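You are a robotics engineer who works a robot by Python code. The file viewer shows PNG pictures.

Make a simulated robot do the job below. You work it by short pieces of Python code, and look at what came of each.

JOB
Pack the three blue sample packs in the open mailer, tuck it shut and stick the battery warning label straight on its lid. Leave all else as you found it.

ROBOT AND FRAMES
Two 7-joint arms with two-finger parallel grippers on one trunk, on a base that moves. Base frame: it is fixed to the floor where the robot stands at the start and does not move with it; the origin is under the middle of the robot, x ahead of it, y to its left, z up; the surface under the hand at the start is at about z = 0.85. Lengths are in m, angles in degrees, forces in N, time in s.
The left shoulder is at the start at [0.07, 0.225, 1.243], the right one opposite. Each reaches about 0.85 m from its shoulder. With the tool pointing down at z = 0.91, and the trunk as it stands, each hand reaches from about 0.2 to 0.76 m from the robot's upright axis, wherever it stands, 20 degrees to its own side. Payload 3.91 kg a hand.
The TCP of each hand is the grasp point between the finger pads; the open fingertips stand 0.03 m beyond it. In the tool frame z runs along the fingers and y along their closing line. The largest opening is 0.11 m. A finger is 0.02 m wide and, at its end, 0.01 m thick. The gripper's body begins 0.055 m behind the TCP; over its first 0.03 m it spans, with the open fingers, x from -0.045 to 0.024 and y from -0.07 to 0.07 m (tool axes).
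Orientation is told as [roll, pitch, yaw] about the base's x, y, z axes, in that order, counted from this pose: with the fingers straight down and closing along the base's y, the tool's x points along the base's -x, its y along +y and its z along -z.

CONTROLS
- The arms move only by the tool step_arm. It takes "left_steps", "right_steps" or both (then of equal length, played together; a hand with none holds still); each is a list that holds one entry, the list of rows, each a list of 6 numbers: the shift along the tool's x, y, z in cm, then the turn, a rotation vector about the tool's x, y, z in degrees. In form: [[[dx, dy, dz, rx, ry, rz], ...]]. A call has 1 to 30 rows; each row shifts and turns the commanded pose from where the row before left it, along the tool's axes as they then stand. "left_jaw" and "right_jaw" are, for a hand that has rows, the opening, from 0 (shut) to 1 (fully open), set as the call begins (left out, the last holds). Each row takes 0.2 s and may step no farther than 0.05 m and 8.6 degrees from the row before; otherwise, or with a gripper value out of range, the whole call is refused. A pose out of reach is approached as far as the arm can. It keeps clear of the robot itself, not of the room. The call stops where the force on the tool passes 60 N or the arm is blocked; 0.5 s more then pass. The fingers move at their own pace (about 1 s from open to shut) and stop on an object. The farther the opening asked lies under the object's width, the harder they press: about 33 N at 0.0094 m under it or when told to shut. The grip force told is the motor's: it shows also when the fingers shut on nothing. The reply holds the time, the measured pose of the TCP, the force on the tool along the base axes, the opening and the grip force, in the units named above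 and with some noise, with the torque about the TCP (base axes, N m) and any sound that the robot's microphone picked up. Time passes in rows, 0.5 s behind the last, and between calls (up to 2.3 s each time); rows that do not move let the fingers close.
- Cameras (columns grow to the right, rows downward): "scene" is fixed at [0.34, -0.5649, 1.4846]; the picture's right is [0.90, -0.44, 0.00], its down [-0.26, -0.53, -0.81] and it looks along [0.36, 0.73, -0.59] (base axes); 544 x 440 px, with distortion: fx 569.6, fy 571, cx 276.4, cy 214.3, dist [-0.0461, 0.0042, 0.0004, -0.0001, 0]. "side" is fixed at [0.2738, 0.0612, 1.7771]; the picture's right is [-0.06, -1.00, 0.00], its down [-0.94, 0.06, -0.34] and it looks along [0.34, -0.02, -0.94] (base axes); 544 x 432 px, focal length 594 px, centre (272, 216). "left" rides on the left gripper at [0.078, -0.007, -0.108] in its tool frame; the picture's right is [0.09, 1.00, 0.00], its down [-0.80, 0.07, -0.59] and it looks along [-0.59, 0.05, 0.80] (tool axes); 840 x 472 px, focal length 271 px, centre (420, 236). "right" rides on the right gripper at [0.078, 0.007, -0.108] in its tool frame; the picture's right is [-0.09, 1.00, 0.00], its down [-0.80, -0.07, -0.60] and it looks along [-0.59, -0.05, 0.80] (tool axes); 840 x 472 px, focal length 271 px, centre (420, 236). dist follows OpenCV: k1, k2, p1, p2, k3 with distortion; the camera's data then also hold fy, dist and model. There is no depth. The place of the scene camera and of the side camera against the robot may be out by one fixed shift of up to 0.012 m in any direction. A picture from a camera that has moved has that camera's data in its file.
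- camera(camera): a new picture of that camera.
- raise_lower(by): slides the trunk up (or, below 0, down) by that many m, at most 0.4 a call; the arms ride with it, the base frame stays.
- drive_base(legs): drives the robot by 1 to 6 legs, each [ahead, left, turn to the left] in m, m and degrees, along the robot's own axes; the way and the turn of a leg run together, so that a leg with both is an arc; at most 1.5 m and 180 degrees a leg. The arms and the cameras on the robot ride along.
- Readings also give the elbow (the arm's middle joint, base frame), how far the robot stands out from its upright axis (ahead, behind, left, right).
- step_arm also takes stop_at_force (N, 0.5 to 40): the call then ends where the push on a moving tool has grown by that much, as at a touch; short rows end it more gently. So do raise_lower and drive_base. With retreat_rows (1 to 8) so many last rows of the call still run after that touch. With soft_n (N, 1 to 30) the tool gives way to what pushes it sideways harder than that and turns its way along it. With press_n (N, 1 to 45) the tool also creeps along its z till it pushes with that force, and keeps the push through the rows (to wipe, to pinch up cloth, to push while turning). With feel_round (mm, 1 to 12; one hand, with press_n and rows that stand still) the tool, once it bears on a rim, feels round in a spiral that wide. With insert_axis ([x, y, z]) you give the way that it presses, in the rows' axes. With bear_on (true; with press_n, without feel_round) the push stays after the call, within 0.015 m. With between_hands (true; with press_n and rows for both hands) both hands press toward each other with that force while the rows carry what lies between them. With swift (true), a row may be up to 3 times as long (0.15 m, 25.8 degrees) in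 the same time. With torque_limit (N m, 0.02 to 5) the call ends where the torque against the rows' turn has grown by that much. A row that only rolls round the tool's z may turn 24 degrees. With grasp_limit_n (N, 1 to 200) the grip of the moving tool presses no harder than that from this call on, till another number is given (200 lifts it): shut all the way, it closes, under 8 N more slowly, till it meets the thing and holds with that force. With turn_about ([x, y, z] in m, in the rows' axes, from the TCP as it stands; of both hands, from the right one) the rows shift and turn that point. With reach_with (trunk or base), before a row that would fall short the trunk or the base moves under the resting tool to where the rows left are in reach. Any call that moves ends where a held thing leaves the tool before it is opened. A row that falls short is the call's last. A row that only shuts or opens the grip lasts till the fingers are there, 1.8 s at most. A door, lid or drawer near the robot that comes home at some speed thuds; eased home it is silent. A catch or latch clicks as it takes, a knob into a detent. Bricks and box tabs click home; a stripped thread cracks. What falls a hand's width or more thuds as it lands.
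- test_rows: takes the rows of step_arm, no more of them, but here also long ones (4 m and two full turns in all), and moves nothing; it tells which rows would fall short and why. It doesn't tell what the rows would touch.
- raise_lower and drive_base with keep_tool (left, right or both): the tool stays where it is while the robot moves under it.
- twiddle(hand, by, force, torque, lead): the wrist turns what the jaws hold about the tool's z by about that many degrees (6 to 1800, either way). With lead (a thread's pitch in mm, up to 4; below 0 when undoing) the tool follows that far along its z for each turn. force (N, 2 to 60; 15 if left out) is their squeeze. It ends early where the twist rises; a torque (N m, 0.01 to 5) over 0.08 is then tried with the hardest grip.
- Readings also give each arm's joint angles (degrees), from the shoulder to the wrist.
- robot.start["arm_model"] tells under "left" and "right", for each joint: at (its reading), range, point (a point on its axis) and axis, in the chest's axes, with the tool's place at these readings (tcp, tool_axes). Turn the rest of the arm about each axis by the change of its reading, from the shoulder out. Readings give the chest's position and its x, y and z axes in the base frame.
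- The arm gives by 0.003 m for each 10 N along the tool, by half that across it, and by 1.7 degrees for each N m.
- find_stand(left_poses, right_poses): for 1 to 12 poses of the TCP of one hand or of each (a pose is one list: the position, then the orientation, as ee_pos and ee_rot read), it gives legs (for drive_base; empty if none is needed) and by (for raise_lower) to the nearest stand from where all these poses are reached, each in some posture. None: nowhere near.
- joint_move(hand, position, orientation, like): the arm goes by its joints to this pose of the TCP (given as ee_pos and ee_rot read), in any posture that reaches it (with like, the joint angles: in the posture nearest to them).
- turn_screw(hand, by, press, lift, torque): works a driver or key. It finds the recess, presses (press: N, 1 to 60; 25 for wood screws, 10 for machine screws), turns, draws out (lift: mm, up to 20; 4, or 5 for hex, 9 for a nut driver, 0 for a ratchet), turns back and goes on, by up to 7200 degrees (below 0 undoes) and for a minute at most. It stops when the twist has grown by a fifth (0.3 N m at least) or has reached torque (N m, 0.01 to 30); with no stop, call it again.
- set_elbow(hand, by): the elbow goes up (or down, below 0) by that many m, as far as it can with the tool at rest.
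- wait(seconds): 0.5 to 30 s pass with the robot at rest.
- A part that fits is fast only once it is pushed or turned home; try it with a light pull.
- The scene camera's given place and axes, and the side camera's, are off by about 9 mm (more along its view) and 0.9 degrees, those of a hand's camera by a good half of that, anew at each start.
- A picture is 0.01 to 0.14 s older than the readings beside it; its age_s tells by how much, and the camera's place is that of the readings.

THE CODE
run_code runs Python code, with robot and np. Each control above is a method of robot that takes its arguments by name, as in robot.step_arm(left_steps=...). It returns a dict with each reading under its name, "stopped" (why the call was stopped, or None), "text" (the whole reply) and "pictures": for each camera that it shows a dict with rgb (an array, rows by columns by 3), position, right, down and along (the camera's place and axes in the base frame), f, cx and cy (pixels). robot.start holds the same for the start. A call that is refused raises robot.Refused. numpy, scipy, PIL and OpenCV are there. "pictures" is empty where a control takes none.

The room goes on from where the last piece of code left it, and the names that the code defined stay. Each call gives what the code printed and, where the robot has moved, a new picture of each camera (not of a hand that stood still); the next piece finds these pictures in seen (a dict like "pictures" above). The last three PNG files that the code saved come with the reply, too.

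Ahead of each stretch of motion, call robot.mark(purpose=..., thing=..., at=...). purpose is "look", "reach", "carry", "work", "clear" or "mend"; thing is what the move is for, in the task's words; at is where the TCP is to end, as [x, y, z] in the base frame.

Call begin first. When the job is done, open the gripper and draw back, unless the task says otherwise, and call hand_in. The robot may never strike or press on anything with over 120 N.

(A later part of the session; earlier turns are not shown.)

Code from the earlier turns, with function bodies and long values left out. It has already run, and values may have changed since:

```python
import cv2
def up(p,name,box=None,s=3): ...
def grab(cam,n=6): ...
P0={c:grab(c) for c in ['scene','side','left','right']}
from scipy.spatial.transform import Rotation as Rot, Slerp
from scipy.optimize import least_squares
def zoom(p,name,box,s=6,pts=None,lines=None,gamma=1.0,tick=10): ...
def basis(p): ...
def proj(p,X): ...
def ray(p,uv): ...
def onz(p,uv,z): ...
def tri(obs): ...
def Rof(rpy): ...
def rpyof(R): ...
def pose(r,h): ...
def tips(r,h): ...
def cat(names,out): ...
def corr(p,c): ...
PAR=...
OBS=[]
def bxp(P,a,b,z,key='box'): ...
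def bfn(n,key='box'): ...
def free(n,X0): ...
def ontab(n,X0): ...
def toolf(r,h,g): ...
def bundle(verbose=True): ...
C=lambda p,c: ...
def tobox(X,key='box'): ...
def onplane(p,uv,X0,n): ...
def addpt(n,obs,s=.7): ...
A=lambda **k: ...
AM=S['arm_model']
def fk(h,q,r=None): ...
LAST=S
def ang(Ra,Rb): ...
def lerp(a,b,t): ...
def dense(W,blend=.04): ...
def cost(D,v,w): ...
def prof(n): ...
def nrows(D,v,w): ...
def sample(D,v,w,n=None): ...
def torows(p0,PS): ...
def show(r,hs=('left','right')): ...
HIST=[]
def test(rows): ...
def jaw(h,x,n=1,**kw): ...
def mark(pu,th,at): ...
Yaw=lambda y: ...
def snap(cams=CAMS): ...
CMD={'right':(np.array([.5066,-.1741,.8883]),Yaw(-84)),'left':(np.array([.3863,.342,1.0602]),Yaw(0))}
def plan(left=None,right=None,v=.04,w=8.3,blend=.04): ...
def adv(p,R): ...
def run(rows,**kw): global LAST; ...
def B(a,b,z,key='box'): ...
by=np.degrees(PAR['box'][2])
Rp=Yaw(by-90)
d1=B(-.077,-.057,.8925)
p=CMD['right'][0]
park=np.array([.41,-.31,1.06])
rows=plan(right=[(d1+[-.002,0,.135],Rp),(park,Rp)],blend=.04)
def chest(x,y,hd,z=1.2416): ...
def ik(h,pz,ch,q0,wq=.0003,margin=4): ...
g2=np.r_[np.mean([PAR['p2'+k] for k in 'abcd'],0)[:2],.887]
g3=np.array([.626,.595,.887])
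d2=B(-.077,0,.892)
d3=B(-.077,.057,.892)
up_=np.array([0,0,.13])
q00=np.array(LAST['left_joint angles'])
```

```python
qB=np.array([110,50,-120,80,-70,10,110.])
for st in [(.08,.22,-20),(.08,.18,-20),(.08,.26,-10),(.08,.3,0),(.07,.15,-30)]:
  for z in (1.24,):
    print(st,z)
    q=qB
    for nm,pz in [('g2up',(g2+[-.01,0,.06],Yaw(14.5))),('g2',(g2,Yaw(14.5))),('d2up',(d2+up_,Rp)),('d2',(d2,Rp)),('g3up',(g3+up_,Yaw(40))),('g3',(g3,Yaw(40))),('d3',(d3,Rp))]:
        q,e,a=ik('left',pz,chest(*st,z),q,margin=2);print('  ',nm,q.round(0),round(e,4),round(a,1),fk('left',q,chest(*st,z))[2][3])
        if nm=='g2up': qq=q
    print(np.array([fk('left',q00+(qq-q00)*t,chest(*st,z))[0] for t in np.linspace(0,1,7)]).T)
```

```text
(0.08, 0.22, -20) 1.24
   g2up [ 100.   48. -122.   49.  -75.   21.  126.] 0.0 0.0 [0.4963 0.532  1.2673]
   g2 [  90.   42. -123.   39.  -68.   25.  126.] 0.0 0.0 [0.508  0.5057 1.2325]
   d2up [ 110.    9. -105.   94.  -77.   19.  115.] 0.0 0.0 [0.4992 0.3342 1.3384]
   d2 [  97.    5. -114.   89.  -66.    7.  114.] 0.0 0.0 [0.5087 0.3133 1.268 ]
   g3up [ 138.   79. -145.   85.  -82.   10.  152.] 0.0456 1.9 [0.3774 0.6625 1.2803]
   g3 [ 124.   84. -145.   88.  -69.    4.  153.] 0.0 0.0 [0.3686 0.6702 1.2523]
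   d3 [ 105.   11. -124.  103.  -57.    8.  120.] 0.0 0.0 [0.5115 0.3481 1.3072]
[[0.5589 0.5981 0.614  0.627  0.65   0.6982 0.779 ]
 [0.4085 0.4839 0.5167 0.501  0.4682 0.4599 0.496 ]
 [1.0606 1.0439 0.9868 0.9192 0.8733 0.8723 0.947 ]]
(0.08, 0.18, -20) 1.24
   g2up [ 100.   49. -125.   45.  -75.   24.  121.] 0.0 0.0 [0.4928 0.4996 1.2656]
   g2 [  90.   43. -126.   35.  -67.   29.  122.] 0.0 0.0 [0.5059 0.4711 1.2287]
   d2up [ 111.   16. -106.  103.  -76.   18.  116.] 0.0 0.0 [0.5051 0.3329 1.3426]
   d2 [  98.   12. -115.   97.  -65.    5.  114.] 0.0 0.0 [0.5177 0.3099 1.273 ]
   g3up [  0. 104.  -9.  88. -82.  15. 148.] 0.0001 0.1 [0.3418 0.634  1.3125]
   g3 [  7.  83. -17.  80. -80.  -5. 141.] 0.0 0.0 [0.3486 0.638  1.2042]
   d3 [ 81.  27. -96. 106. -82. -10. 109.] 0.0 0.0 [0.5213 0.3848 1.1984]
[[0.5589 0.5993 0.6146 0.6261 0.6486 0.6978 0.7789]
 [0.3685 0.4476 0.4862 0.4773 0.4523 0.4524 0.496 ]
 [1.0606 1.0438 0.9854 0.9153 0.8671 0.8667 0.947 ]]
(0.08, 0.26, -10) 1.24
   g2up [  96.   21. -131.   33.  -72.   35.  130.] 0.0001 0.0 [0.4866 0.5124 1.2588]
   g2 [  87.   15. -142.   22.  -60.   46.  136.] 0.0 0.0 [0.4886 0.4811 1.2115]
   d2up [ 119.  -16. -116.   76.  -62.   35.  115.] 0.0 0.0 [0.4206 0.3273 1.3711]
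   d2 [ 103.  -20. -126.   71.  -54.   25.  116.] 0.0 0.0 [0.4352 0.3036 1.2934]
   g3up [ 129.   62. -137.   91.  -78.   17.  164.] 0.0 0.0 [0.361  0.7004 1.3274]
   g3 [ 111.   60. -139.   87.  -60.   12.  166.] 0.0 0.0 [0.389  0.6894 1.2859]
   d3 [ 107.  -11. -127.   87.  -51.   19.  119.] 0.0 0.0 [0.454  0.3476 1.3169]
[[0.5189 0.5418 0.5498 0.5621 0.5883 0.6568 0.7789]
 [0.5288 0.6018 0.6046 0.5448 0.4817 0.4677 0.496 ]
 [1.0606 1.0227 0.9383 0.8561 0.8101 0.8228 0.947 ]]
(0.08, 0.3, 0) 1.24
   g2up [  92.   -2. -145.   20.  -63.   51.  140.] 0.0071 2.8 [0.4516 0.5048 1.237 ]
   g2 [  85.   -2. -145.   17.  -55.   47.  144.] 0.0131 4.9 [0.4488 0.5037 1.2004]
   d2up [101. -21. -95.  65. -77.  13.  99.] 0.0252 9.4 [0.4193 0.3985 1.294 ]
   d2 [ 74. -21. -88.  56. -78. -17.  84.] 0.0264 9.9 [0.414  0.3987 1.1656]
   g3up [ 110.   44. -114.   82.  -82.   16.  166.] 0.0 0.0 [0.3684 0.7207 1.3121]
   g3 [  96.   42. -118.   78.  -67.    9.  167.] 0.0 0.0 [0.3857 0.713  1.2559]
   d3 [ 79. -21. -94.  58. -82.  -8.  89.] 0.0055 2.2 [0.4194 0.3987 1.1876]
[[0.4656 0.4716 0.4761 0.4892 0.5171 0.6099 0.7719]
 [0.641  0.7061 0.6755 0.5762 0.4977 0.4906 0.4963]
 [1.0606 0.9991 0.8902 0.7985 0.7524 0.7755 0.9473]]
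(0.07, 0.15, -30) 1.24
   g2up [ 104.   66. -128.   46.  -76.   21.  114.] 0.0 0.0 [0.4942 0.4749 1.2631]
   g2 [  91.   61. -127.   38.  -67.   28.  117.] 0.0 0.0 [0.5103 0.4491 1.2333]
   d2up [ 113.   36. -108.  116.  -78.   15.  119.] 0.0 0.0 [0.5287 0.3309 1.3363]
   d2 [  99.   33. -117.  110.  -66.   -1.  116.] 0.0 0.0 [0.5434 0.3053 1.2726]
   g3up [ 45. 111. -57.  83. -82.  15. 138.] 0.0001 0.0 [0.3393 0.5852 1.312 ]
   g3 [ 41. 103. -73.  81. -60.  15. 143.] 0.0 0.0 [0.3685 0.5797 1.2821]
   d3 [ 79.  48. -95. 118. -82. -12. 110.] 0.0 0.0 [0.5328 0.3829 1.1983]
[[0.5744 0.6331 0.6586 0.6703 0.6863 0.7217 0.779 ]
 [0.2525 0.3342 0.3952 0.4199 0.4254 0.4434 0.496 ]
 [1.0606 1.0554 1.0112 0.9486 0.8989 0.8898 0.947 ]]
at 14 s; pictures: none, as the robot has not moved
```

```python
def ikm(h,pz,ch,q0):
    lo,hi=np.array(AM[h]['range']).T
    def f(q):
        p,R,_=fk(h,q,ch)
        m=np.minimum(q-lo,hi-q)
        return np.r_[(p-pz[0])*30,Rot.from_matrix(R.T@pz[1]).as_rotvec()*6,(q-q0)*.0001,np.maximum(0,15-m)*.002]
    s=least_squares(f,np.clip(q0,lo+1,hi-1),bounds=(lo,hi),x_scale=30,max_nfev=60)
    return s.x,np.linalg.norm(s.fun[:3])/30,np.minimum(s.x-lo,hi-s.x).min()
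for st in [(.085,.235,-15),(.08,.26,-17),(.075,.28,-20)]:
    print(st);ch=chest(*st)
    for nm,pz in [('g2up',(g2+[-.01,0,.06],Yaw(14.5))),('g2',(g2,Yaw(14.5))),('via',(np.array([.44,.36,1.03]),Yaw(-55))),('d2up',(d2+up_,Rp)),('d2',(d2,Rp)),('g3up',(g3+[0,0,.08],Yaw(40))),('g3',(g3,Yaw(40))),('d3',(d3,Rp))]:
        q,e,a=ikm('left',pz,ch,qB);print('  ',nm,q.round(0),round(e,4),round(a,1))
    for tg in ([.70,.50,1.05],[.66,.55,1.05],[.70,.56,1.02],[.62,.59,1.0]):
        qq,e,a=ikm('left',(np.array(tg),Yaw(14.5)),ch,qB);print(tg,qq.round(0),round(e,4),round(a,1))
        print(np.array([fk('left',q00+(qq-q00)*t,ch)[0] for t in np.linspace(0,1,7)]).T)
```

```text
(0.085, 0.235, -15)
   g2up [ 101.   37. -132.   48.  -69.   30.  133.] 0.0 14.9
   g2 [  89.   31. -127.   34.  -67.   30.  128.] 0.0 17.0
   via [ 141.   56. -132.  143.  -71.   18.  130.] 0.0 0.6
   d2up [ 115.   -3. -111.   88.  -69.   26.  116.] 0.0 14.9
   d2 [  95.   -4. -113.   80.  -67.    9.  111.] 0.0 16.7
   g3up [ 125.   77. -135.   92.  -80.    8.  158.] 0.0 4.4
   g3 [ 103.   76. -124.   88.  -69.    4.  157.] 0.0 15.0
   d3 [  96.    6. -113.   94.  -67.    4.  113.] 0.0 17.0
[0.7, 0.5, 1.05] [ 127.   51. -137.   80.  -78.   25.  141.] 0.0 6.1
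[[0.5457 0.5587 0.5655 0.5804 0.6036 0.6432 0.7   ]
 [0.4646 0.526  0.5267 0.4821 0.4368 0.4354 0.5   ]
 [1.0622 1.0508 1.0106 0.974  0.9596 0.9766 1.05  ]]
[0.66, 0.55, 1.05] [ 134.   63. -139.   88.  -83.   19.  137.] 0.0 0.7
[[0.5457 0.5564 0.5592 0.571  0.5921 0.6234 0.66  ]
 [0.4646 0.5336 0.5482 0.5205 0.4878 0.4901 0.55  ]
 [1.0622 1.059  1.0266 0.9934 0.9795 0.9938 1.05  ]]
[0.7, 0.56, 1.02] [ 124.   57. -137.   76.  -78.   21.  132.] 0.0 6.0
[[0.5457 0.5626 0.5694 0.5837 0.6085 0.6479 0.7   ]
 [0.4646 0.5349 0.5523 0.5254 0.4924 0.496  0.56  ]
 [1.0622 1.0527 1.0114 0.9675 0.944  0.9542 1.02  ]]
[0.62, 0.59, 1.0] [ 135.   77. -139.   94.  -84.    9.  133.] 0.0 0.0
[[0.5457 0.556  0.5539 0.5588 0.5736 0.5957 0.62  ]
 [0.4646 0.5427 0.576  0.5691 0.5487 0.5479 0.59  ]
 [1.0622 1.0638 1.0358 0.9992 0.9749 0.9729 1.    ]]
(0.08, 0.26, -17)
   g2up [ 102.   38. -131.   50.  -69.   29.  136.] 0.0 14.9
   g2 [  89.   33. -124.   36.  -68.   27.  130.] 0.0 15.9
   via [ 138.   54. -129.  142.  -70.   18.  134.] 0.0 1.7
   d2up [ 115.   -5. -112.   83.  -69.   27.  115.] 0.0 14.9
   d2 [  95.   -6. -114.   75.  -67.   11.  110.] 0.0 16.6
   g3up [ 126.   78. -134.   94.  -80.    7.  161.] 0.0 3.8
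   g3 [  99.   77. -119.   90.  -70.    2.  160.] 0.0 12.3
   d3 [  96.    4. -113.   90.  -67.    6.  114.] 0.0 16.9
[0.7, 0.5, 1.05] [ 128.   51. -137.   81.  -78.   25.  144.] 0.0 6.1
[[0.5484 0.563  0.5694 0.5824 0.6034 0.6419 0.7   ]
 [0.4733 0.5336 0.5333 0.4877 0.4412 0.4379 0.5   ]
 [1.0622 1.051  1.0115 0.9757 0.9619 0.9785 1.05  ]]
[0.66, 0.55, 1.05] [ 135.   64. -139.   89.  -83.   19.  140.] 0.0 0.6
[[0.5484 0.5606 0.5632 0.5734 0.5925 0.6225 0.66  ]
 [0.4733 0.5413 0.555  0.5263 0.4924 0.4927 0.55  ]
 [1.0622 1.0592 1.0276 0.9954 0.9822 0.9961 1.05  ]]
[0.7, 0.56, 1.02] [ 125.   58. -137.   78.  -78.   21.  136.] 0.0 5.8
[[0.5484 0.5669 0.5737 0.5867 0.6095 0.6477 0.7   ]
 [0.4733 0.5425 0.5591 0.5316 0.4975 0.4989 0.56  ]
 [1.0622 1.0532 1.0131 0.9704 0.9477 0.9574 1.02  ]]
[0.62, 0.59, 1.0] [ 137.   77. -141.   97.  -84.    9.  137.] 0.0 0.0
[[0.5484 0.5597 0.5576 0.5614 0.5745 0.5955 0.62  ]
 [0.4733 0.5507 0.5824 0.5734 0.5511 0.549  0.59  ]
 [1.0622 1.0636 1.0356 0.9996 0.976  0.9742 1.    ]]
(0.075, 0.28, -20)
   g2up [ 103.   41. -131.   53.  -69.   27.  138.] 0.0 14.9
   g2 [  90.   37. -121.   39.  -69.   24.  132.] 0.0 15.2
   via [ 138.   53. -129.  142.  -70.   18.  137.] 0.0 1.8
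   d2up [ 114.   -5. -113.   80.  -69.   28.  116.] 0.0 14.9
   d2 [  95.   -6. -114.   73.  -67.   12.  111.] 0.0 16.5
   g3up [ 127.   81. -134.   96.  -82.    5.  163.] 0.0 1.7
   g3 [  98.   80. -117.   92.  -71.    1.  162.] 0.0 10.3
   d3 [  95.    5. -113.   88.  -67.    6.  114.] 0.0 16.8
[0.7, 0.5, 1.05] [ 129.   54. -138.   83.  -79.   24.  146.] 0.0 5.1
[[0.5539 0.5713 0.5772 0.5876 0.6062 0.6431 0.7   ]
 [0.4685 0.5295 0.5319 0.4894 0.4447 0.4408 0.5   ]
 [1.0622 1.0526 1.0146 0.9795 0.9658 0.9819 1.05  ]]
[0.66, 0.55, 1.05] [ 139.   66. -142.   92.  -84.   18.  143.] 0.0 0.0
[[0.5539 0.5686 0.5707 0.5784 0.5949 0.6234 0.66  ]
 [0.4685 0.5373 0.5524 0.5249 0.4921 0.493  0.55  ]
 [1.0622 1.0604 1.0298 0.9982 0.9853 0.9988 1.05  ]]
[0.7, 0.56, 1.02] [ 126.   61. -137.   80.  -79.   19.  138.] 0.0 4.5
[[0.5539 0.5756 0.5827 0.5937 0.6142 0.65   0.7   ]
 [0.4685 0.5384 0.5582 0.5344 0.5024 0.5028 0.56  ]
 [1.0622 1.0554 1.0176 0.9762 0.9537 0.9624 1.02  ]]
[0.62, 0.59, 1.0] [ 143.   79. -147.   98.  -84.    8.  139.] 0.0047 0.0
[[0.5539 0.5682 0.5662 0.5683 0.5795 0.5992 0.6233]
 [0.4685 0.5476 0.5801 0.5706 0.5477 0.5459 0.588 ]
 [1.0622 1.0641 1.0358 0.9992 0.9754 0.9732 0.9973]]
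at 14 s; pictures: none, as the robot has not moved
```

```python
def leg(x,y,hd):
    x0,y0,h0=LAST['robot x, y, heading'];th=np.radians(hd-h0);a=np.radians(h0)+th/2
    d=np.array([x-x0,y-y0]);k=np.sinc(th/2/np.pi)
    return [float((d[0]*np.cos(a)+d[1]*np.sin(a))/k),float((-d[0]*np.sin(a)+d[1]*np.cos(a))/k),float(hd-h0)]
def sync(r,hs=('left','right')):
    global LAST
    LAST=r;HIST.append(r)
    for h in hs: CMD[h]=pose(r,h)
    show(r);print(r['robot x, y, heading'],r['chest position'])
mark('reach','second blue sample pack',g3)
L=leg(.08,.25,-15);print(L)
sync(robot.drive_base(legs=[L]))
```

```text
[0.0479748815833447, 0.25963865320382623, -15.1]
t 16.6 stopped None {}
  left [0.5418, 0.478, 1.0599] [-0.1, 0.1, -14.8] F [0.6, -0.4, -0.7] T [0.01, 0.02, 0.03] open 0.1102 0.1 q [-17.5, 120.1, 19.8, 122.6, -73.4, 23.7, 135.9] el [0.3325, 0.6773, 1.3868]
  right [0.3963, -0.1586, 1.0596] [0.1, 0.2, -94.4] F [0.2, 0.8, 0.5] T [-0.02, 0.01, -0.02] open 0.0784 0.1 q [139.4, 63.6, -132.4, 118.3, -83.3, 19.1, -142.4] el [0.1228, -0.2691, 1.3439]
[0.0839, 0.2418, -15.2] [0.0834, 0.246, 1.2419]
at 17 s; pictures: scene, right, left, side
```

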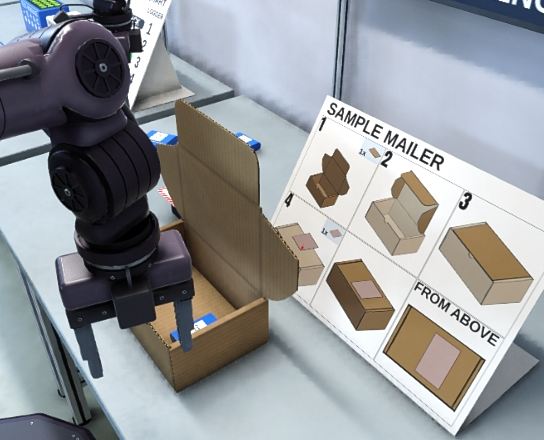

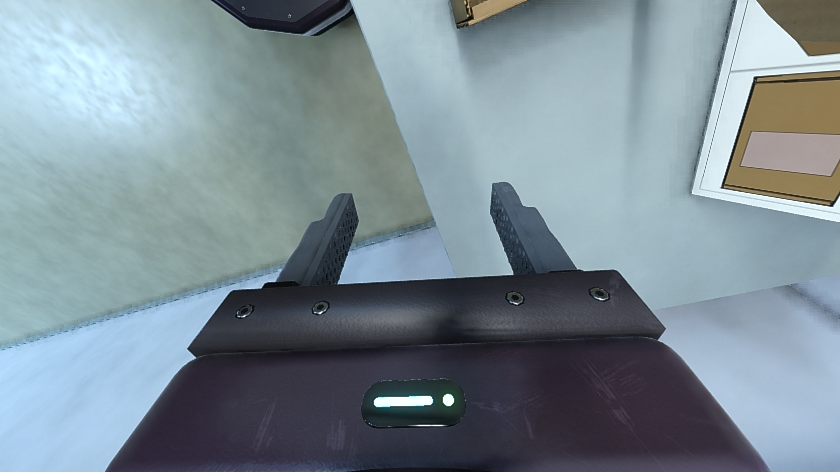

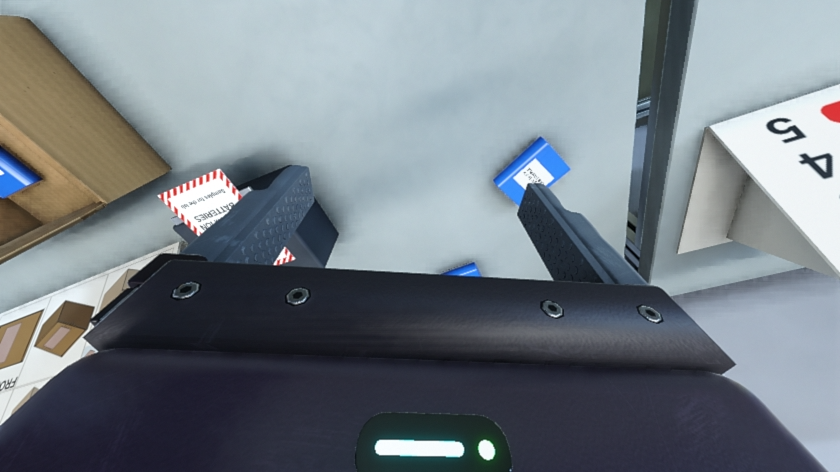

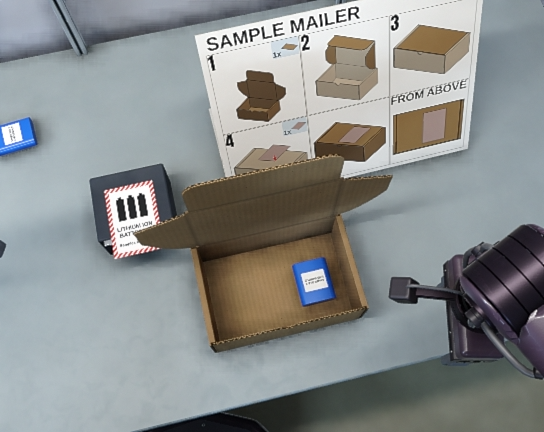

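```python
P5=snap();S5=LAST
q=C(P5['left'],'left')
pts=proj(q,[PAR['lab'],bfn('FLb')(PAR),bfn('BLb')(PAR),bfn('BLt')(PAR),PAR['p3c'],PAR['p3b'],np.r_[PAR['dFL'],PAR['zt']]])
zoom(P5['left'],'a.png',(80,140,360,280),6,pts=pts,gamma=.8)
zoom(P5['left'],'b.png',(480,120,600,220),9,pts=pts)
for uv in [(707,125),(678,252)]: print(onz(q,uv,.87))
```

```text
[0.5981 0.7649 0.87  ]
[0.7731 0.7974 0.87  ]
at 17 s; pictures: a.png, b.png
```

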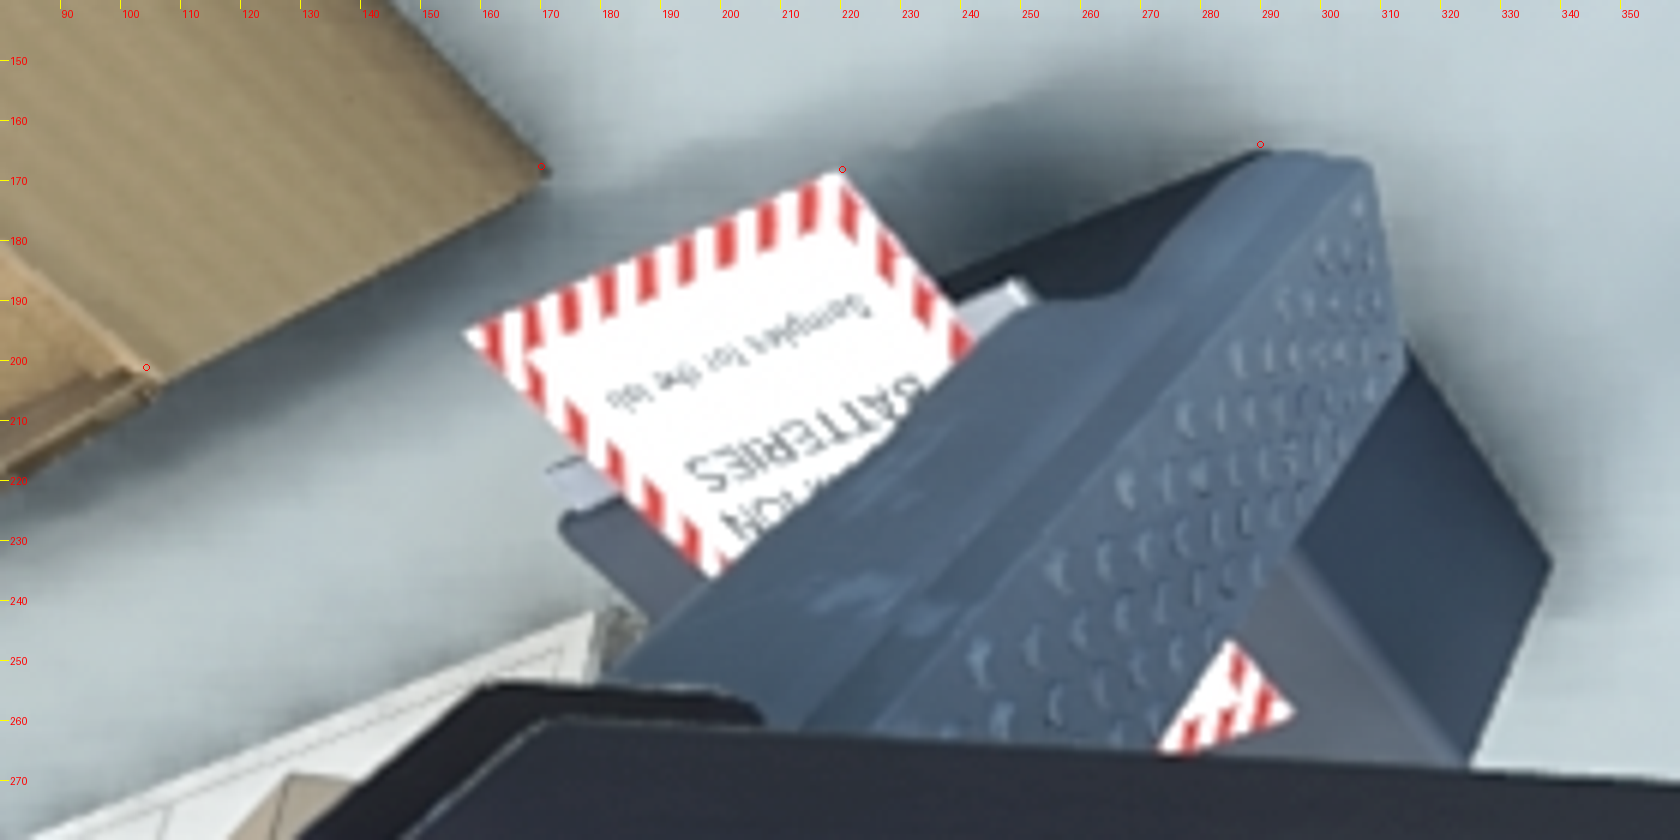

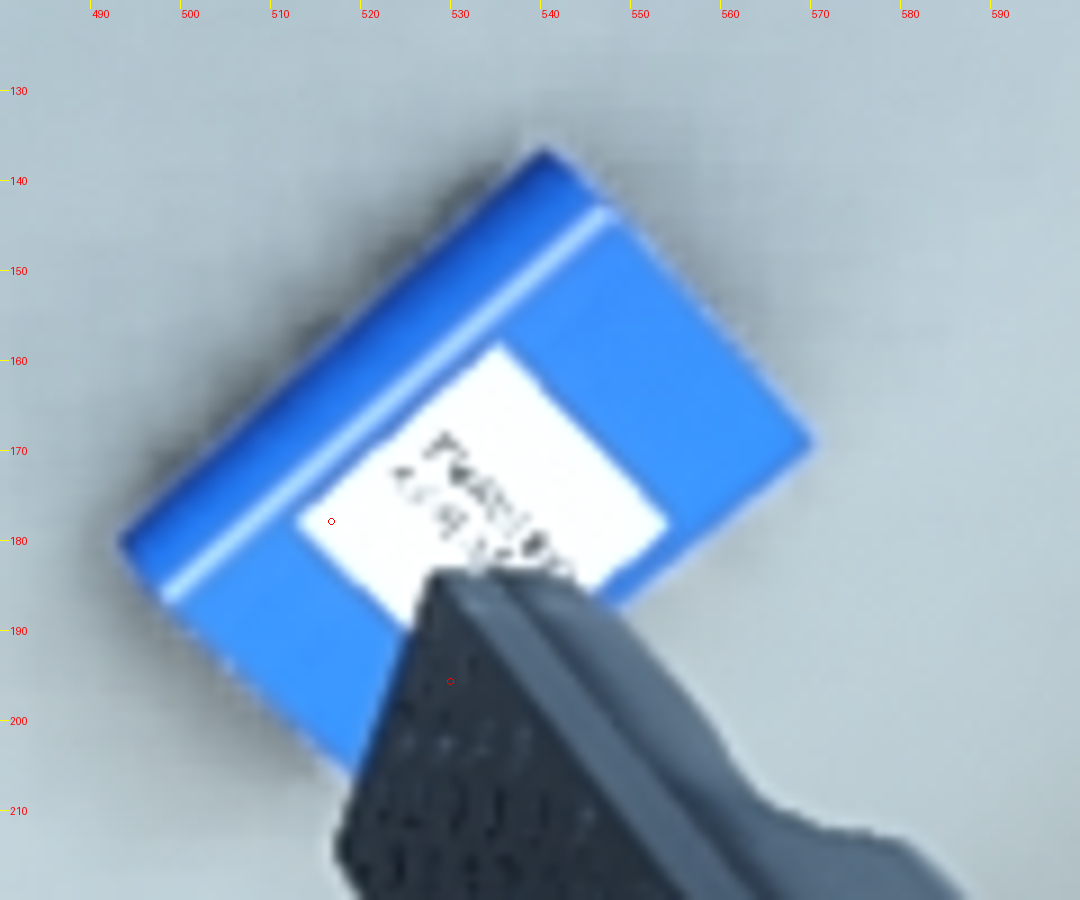

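```python
p5=P5['left']
OBS.append(('left',p5,(219.3,168.2),free('lab',0),.8,'lab'))
OBS.append(('left',p5,(171.8,168.8),bfn('BLb'),1,'BLb'))
OBS.append(('left',p5,(512.7,177.8),free('p3b',0),.8,'p3b'))
addpt('labBL',[('left',p5,(296,258.7)),('side',P0['side'],(103.5,190.2))])
addpt('p3a',[('left',p5,(535.3,157.8)),('right',P0['right'],(839,272.7)),('scene',P0['scene'],(149,138.3))])
addpt('p3d',[('left',p5,(554.5,178.2)),('scene',P0['scene'],(157.3,131.7))])
bundle(False);print({k:PAR[k] for k in('box','dim','zt','lab','labBL','p3a','p3b','p3c','p3d','p2a','p2b','p2c','p2d')})
q=C(p5,'left')
a,b,d=[onz(q,uv,.8695) for uv in[(535.3,157.8),(512.7,177.8),(554.5,178.2)]]
c=(b+d)/2;y3=(np.degrees(np.arctan2(*(d-a)[1::-1]))+np.degrees(np.arctan2(*(a-b)[1::-1]))-90)/2
print(c,y3,np.linalg.norm(d-a),np.linalg.norm(b-a))
for uv in[(219.3,168.2),(157,195),(296,258.7),(249,186.5),(171,218),(173,226)]: print(onz(q,uv,PAR['lab'][2]))
g3=np.r_[c[:2],.887]
hv=(g3+[0,0,.08],Yaw(y3))
qq,e,m=ikm('left',hv,LAST,qB);print(qq,e,m)
q00=np.array(LAST['left_joint angles'])
print(np.array([fk('left',q00+(qq-q00)*t)[0] for t in np.linspace(0,1,9)]).T)
```

```text
labBL [0.6496 0.316  0.9252] [array([-0., -0.]), array([-0., -0.])]
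p3a [0.603  0.5962 0.8684] [array([0.2, 0.3]), array([0.1, 0.4]), array([-0.2,  0.3])]
p3d [0.6302 0.6187 0.8693] [array([-0. , -0.3]), array([ 0.1, -0.1])]
{'box': array([0.5661, 0.0633, 0.1817]), 'dim': array([0.2332, 0.149 , 0.0826, 0.0089]), 'zt': array([0.8521]), 'lab': array([0.5371, 0.2946, 0.9243]), 'labBL': array([0.6496, 0.3158, 0.925 ]), 'p3a': array([0.6029, 0.5961, 0.8679]), 'p3b': array([0.6223, 0.5723, 0.8675]), 'p3c': array([0.6476, 0.5908, 0.8703]), 'p3d': array([0.6304, 0.6188, 0.8691]), 'p2a': array([0.7673, 0.5056, 0.8683]), 'p2b': array([0.7755, 0.4752, 0.8685]), 'p2c': array([0.8103, 0.4853, 0.8697]), 'p2d': array([0.8024, 0.5162, 0.8688])}
[0.6259 0.5951 0.8695] 39.11277640354375 0.03666201695572225 0.03072334554618577
[0.5371 0.2945 0.9243]
[0.5507 0.2191 0.9243]
[0.6502 0.3153 0.9243]
[0.5584 0.3112 0.9243]
[0.5763 0.2139 0.9243]
[0.5854 0.209  0.9243]
[ 124.0524   73.6787 -134.6654   90.8095  -78.1685    8.9352  158.3856] 7.862329987687061e-06 5.831543543823315
[[0.5365 0.5482 0.5496 0.5505 0.5559 0.5665 0.582  0.6025 0.6259]
 [0.4765 0.5361 0.5732 0.5849 0.5768 0.5604 0.5503 0.5592 0.5951]
 [1.0609 1.061  1.0432 1.0138 0.9826 0.9579 0.9446 0.9461 0.967 ]]
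at 17 s; pictures: none, as the robot has not moved
```

```python
mark('reach','second blue sample pack',g3)
sync(robot.joint_move(hand='left',position=[float(x) for x in hv[0]],orientation=[0,0,float(y3)],like=[float(x) for x in qq]),hs=('right',))
CMD['left']=hv
P6=snap();S6=LAST
zoom(P6['left'],'a.png',(300,80,560,260),5,pts=proj(C(P6['left'],'left'),[a,b,d]))
```

```text
t 22.4 stopped None {}
  left [0.6259, 0.595, 0.9665] [0.0, 0.1, 39.0] F [0.1, 0.3, -0.8] T [-0.01, 0.01, 0.0] open 0.1102 0.0 q [119.3, 75.8, -127.5, 91.4, -80.8, 6.7, 157.7] el [0.3608, 0.7005, 1.2769]
  right [0.3958, -0.1589, 1.0597] [0.1, 0.2, -94.4] F [0.3, 0.7, 0.4] T [-0.02, -0.02, 0.01] open 0.0784 0.0 q [140.1, 63.4, -133.3, 118.5, -82.8, 19.3, -142.3] el [0.1229, -0.2684, 1.3468]
[0.0839, 0.2418, -15.2] [0.0832, 0.2457, 1.242]
at 22 s; pictures: scene, left, side, a.png
```

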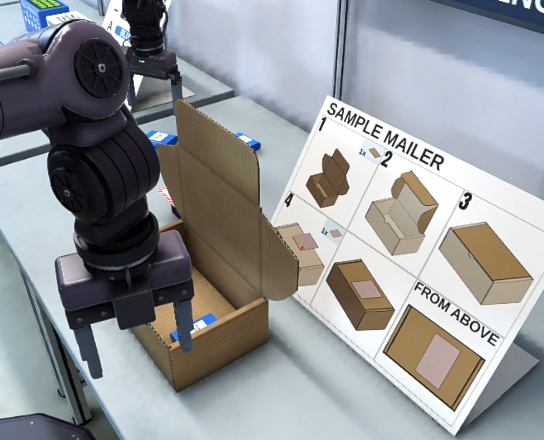

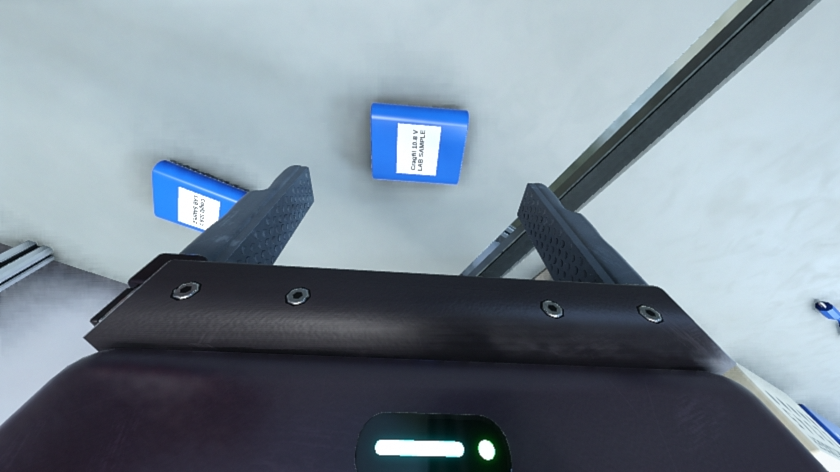

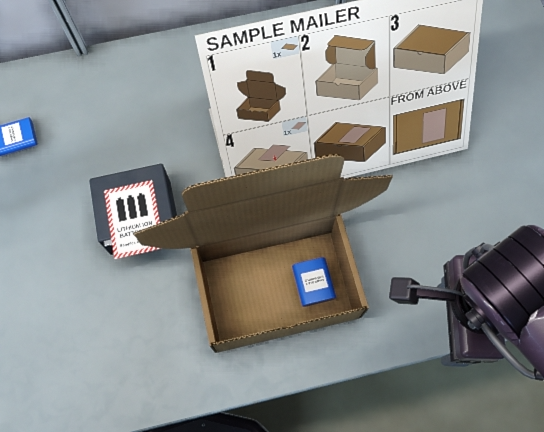

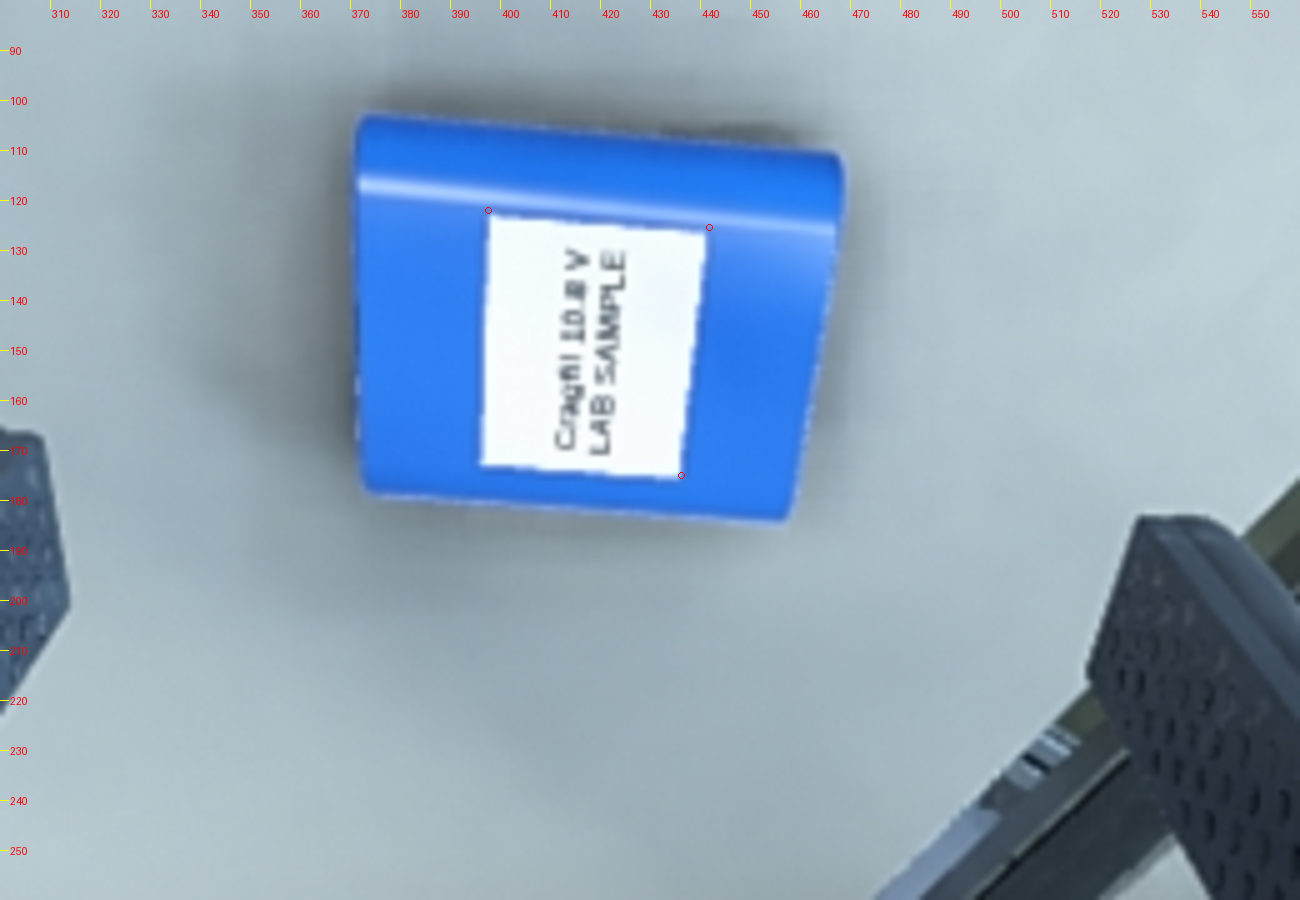

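```python
for n,uv in dict(p3b=(398,122.7),p3a=(441.4,126.5),p3d=(435.7,175.8),p3c=(396,172.8)).items(): OBS.append(('left',P6['left'],uv,free(n,0),.8,n))
g3=g3+[.0004,0,0]
r=run(plan(left=[(g3,Yaw(y3))],v=.028),left_jaw=.82)
r=jaw('left',.5,grasp_limit_n=20)
q=C(P6['side'],'side')
print('pack1',tobox(onz(q,(314.5,281),.8725)))
zoom(P6['side'],'a.png',(270,230,380,330),8,pts=proj(q,B(-.077,-.058,.8725)))
d2=B(-.077,0.0,.891)
W=[(g3+[-.005,-.01,.09],Yaw(32)),(B(-.085,.235,1.02),Yaw(-52)),(d2+[-.003,0,.125],Rp),(d2+[0,0,.012],Rp)]
rows=plan(left=W,v=.04,blend=.04)
rows['left']+=[[0,0,.7,0,0,0],[0,0,.35,0,0,0],[0,0,.15,0,0,0]]
test(rows)
```

```text
t 23.8 stopped None {"left joints allow a turn about the tool's z of": [330.0, -10.0]}
  left [0.6273, 0.5943, 0.8863] [0.1, 0.1, 39.0] F [0.4, 0.6, 0.0] T [0.01, 0.0, 0.01] open 0.09 0.1 q [103.2, 73.6, -124.2, 87.8, -68.6, 4.6, 157.7] el [0.3754, 0.6913, 1.2559]
t 25.4 stopped None {'left_mean force': [-0.09, -0.01, -0.13], 'right_mean force': [0.11, -0.06, 0.08], "left joints allow a turn about the tool's z of": [330.0, -10.0]}
  left [0.6269, 0.5944, 0.8863] [0.1, -0.1, 38.9] F [-0.9, 0.7, -0.9] T [0.05, 0.02, -0.02] open 0.0674 19.9 q [103.2, 73.7, -124.1, 88.1, -68.7, 4.2, 157.9] el [0.3749, 0.6949, 1.256]
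pack1 [-0.0794 -0.0584  0.0204]
26 rows: every row is in reach
at 25 s; pictures: scene, left, side, a.png
```

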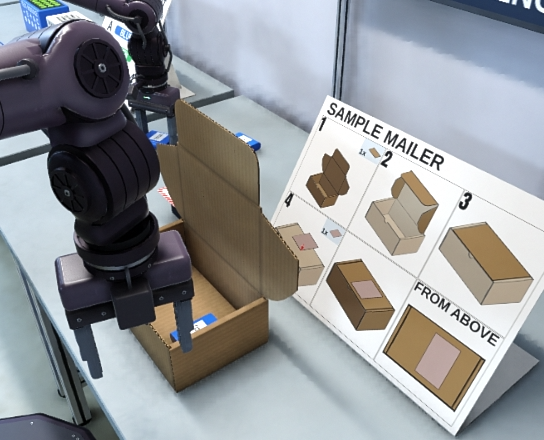

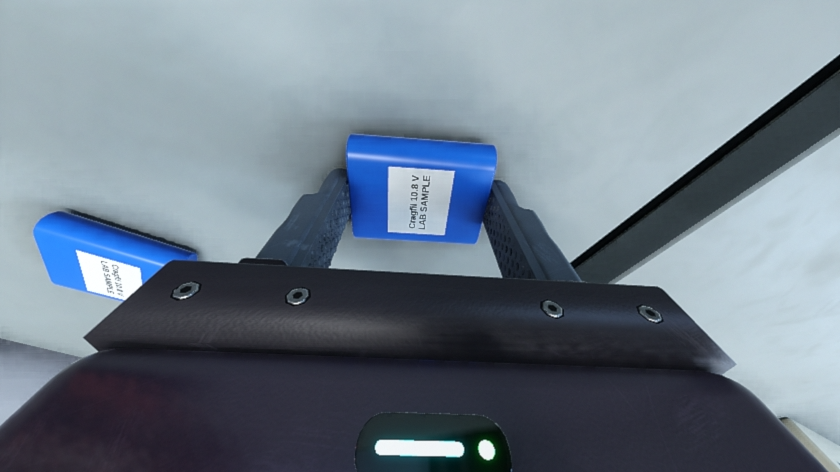

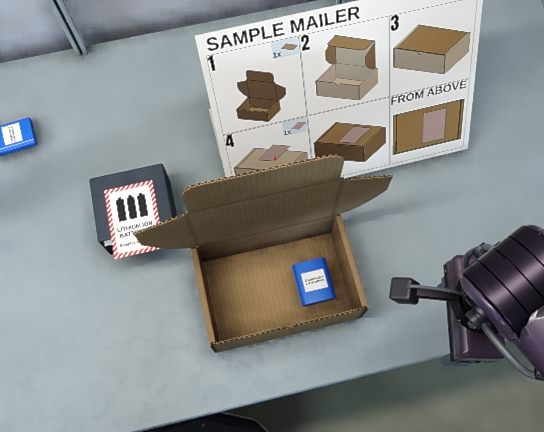

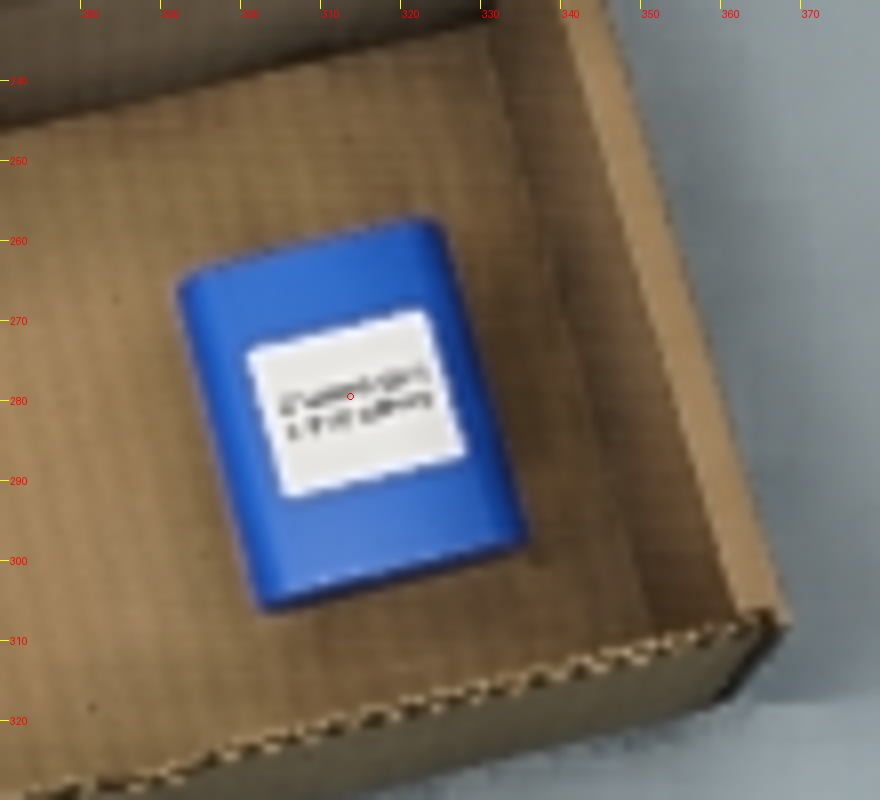

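```python
P7=snap(['left']);S7=LAST
def gboxes(h,o):
    cy=-.007 if h=='left' else .007
    return {'f+':([-.01,o/2,.01],[.01,o/2+.01,.03]),'f-':([-.01,-o/2-.01,.01],[.01,-o/2,.03]),
     'F+':([-.01,o/2,-.055],[.01,o/2+.015,.01]),'F-':([-.01,-o/2-.015,-.055],[.01,-o/2,.01]),
     'body':([-.024,-.057,-.105],[.024,.057,-.055]),'cube':([-.046,-.015,-.1],[-.024,.015,-.055]),
     'cam':([.062,cy-.014,-.135],[.102,cy+.014,-.088]),'wrist':([-.04,-.04,-.225],[.04,.04,-.105])}
def gdist(h,pz,o,X):
    Y=(X-pz[0])@pz[1];out={}
    for k,(lo,hi) in gboxes(h,o).items():
        d=np.maximum(np.array(lo)-Y,Y-np.array(hi));out[k]=float((np.linalg.norm(np.maximum(d,0),axis=1)+np.minimum(d.max(1),0)).min())
    return out
ZH=.9325;LL=.146;FL=.077;WB=.104
WING=np.array([(0.003,0),(.007,.019),(.022,.041),(.044,.061),(.068,.075),(.114,.075),(.143,0)])
def polypts(poly,st=.004):
    c=(poly*1e4).astype(np.float32)
    g=[(s,w) for s in np.arange(poly[:,0].min(),poly[:,0].max(),st) for w in np.arange(poly[:,1].min(),poly[:,1].max(),st) if cv2.pointPolygonTest(c,(s*1e4,w*1e4),False)>=0]
    for a,b in zip(poly,np.roll(poly,-1,0)): g+=[tuple(a+(b-a)*t) for t in np.linspace(0,1,14)]
    return np.array(g)
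WP=polypts(WING);LP=polypts(np.array([(0,-WB),(LL,-WB),(LL,WB),(0,WB)]))
FP=polypts(np.array([(0,-.101),(.055,-.101),(.07,-.095),(FL,-.08),(FL,.08),(.07,.095),(.055,.101),(0,.101)]))
BK='box'
def lidX(s,b,w,th):
    # lid coords -> world; th = lid tilt forward from upright
    s,b,w=np.broadcast_arrays(s,b,w);t=np.radians(th);x,y,k=PAR[BK]
    a=-.0015-s*np.sin(t)-w*np.cos(t);z=ZH+s*np.cos(t)-w*np.sin(t)
    return np.stack([x+a*np.cos(k)-b*np.sin(k),y+a*np.sin(k)+b*np.cos(k),z],-1)
def wingX(s,r,al,side,th): return lidX(s,side*(WB+r*np.cos(np.radians(al))),r*np.sin(np.radians(al)),th)
def flapX(d,b,ph,th): return lidX(LL+d*np.cos(np.radians(ph)),b,d*np.sin(np.radians(ph)),th)
def parts(th=0,aL=0,aR=0,ph=0):
    rim=[B(a,s*b,.9345,BK) for a in np.linspace(-.149,0,30) for s in(1,-1) for b in(.1075,.1166)]+[B(-.149,b,z,BK) for b in np.linspace(-.116,.116,48) for z in(.9345,.91,.88)]
    return {'lid':lidX(LP[:,0],LP[:,1],0,th),'wL':wingX(WP[:,0],WP[:,1],aL,1,th),'wR':wingX(WP[:,0],WP[:,1],aR,-1,th),'flap':flapX(FP[:,0],FP[:,1],ph,th),'rim':np.array(rim)}
def clear(h,R,o,PT,p=None):
    p=p or CMD[h];best={}
    for i,x in enumerate(R):
        p=adv(p,[x])
        for k,X in PT.items():
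            d=gdist(h,p,o,X);m=min(d,key=d.get)
            if k not in best or d[m]<best[k][0]: best[k]=(round(d[m],4),m,i)
    print(h,best)
d2=B(-.077,0.001,.891)
W=[(g3+[-.005,-.01,.09],Yaw(32)),(B(-.087,.235,1.02),Yaw(-52)),(d2+[-.003,0,.125],Rp),(d2+[0,0,.012],Rp)]
rows=plan(left=W,v=.04,blend=.04)
rows['left']+=[[0,0,.7,0,0,0],[0,0,.35,0,0,0],[0,0,.15,0,0,0]]
clear('left',rows['left'],.068,parts())
mark('carry','second blue sample pack',d2)
if 'every row' in test(rows): r=run(rows)
print(tobox(LAST['left_ee_pos']))
```

```text
left {'lid': (0.0185, 'body', 24), 'wL': (0.0229, 'body', 15), 'wR': (0.0741, 'wrist', 24), 'flap': (0.0206, 'body', 18), 'rim': (0.0189, 'body', 24)}
25 rows: every row is in reach
t 31.5 stopped None {"left joints allow a turn about the tool's z of": [100.0, -70.0]}
  left [0.4911, 0.0504, 0.8912] [0.2, 0.2, -79.3] F [-0.3, -0.6, -1.3] T [-0.01, 0.04, 0.0] open 0.0674 19.4 q [100.8, -8.5, -120.6, 79.7, -59.9, 15.7, 115.1] el [0.4687, 0.313, 1.2831]
[-0.0761  0.0008  0.0391]
at 31 s; pictures: scene, left, side
```

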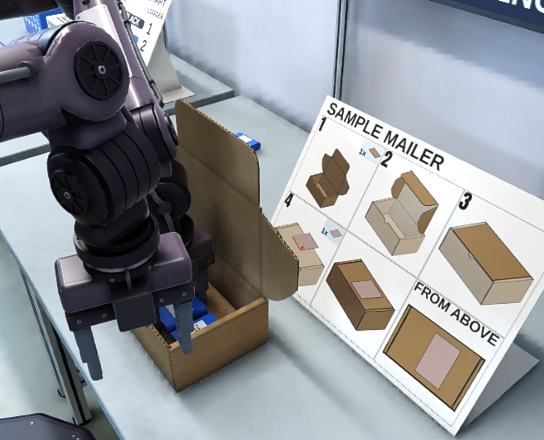

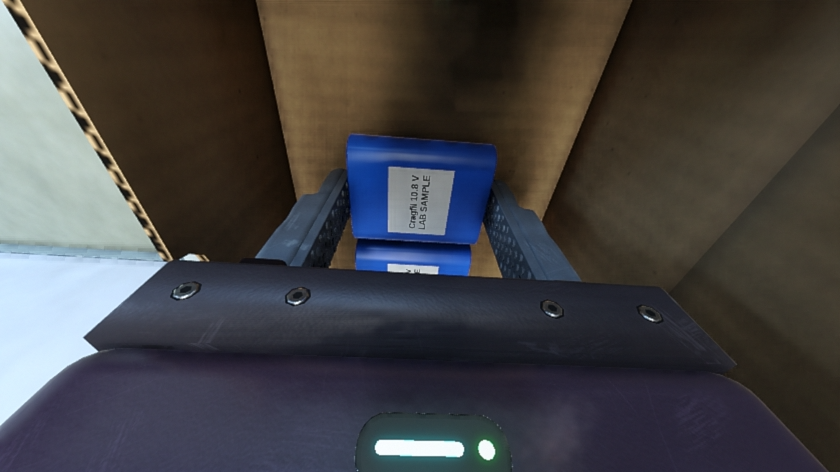

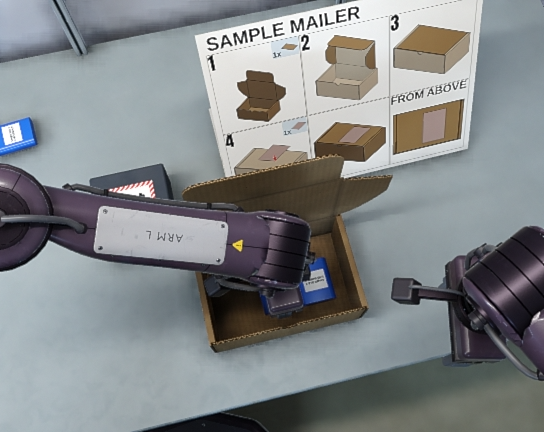

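```python
g2=np.array([.789,.4955,.887])
mark('clear','second blue sample pack',d2+[0,0,.125])
r=run({'left':[[0,0,.1,0,0,0],[0]*6]},left_jaw=.71)
W=[(d2+[-.004,0,.125],Rp),(B(-.087,.235,1.02),Yaw(-56)),(np.array([.6,.43,1.015]),Yaw(-20)),(g2+[-.005,-.002,.1],Yaw(13)),(g2+[0,0,.06],Yaw(15.5))]
rows=plan(left=W,v=.043,blend=.04)
clear('left',rows['left'],.078,parts())
mark('reach','third blue sample pack',g2)
if 'every row' in test(rows): r=run(rows)
P8=snap();S8=LAST
zoom(P8['left'],'a.png',(300,80,560,260),5,pts=proj(C(P8['left'],'left'),[PAR['p2'+k] for k in 'abcd']))
```

```text
t 32.4 stopped None {"left joints allow a turn about the tool's z of": [100.0, -70.0]}
  left [0.4907, 0.0511, 0.8895] [0.1, 0.3, -79.3] F [0.0, -0.3, 0.0] T [-0.01, 0.0, 0.01] open 0.0785 0.2 q [100.7, -8.5, -120.6, 79.7, -59.9, 15.6, 115.1] el [0.4705, 0.3143, 1.2879]
left {'lid': (0.019, 'body', 0), 'wL': (0.0238, 'body', 5), 'wR': (0.0744, 'wrist', 0), 'flap': (0.0213, 'body', 2), 'rim': (0.0165, 'F-', 1)}
21 rows: every row is in reach
t 37.7 stopped None {"left joints allow a turn about the tool's z of": [310.0, -50.0]}
  left [0.79, 0.496, 0.9482] [0.0, 0.1, 15.4] F [0.2, -0.4, -0.3] T [0.03, 0.01, -0.02] open 0.0785 0.1 q [98.2, 31.6, -129.5, 38.8, -71.8, 31.5, 130.2] el [0.4948, 0.5162, 1.2678]
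at 38 s; pictures: scene, left, side, a.png
```

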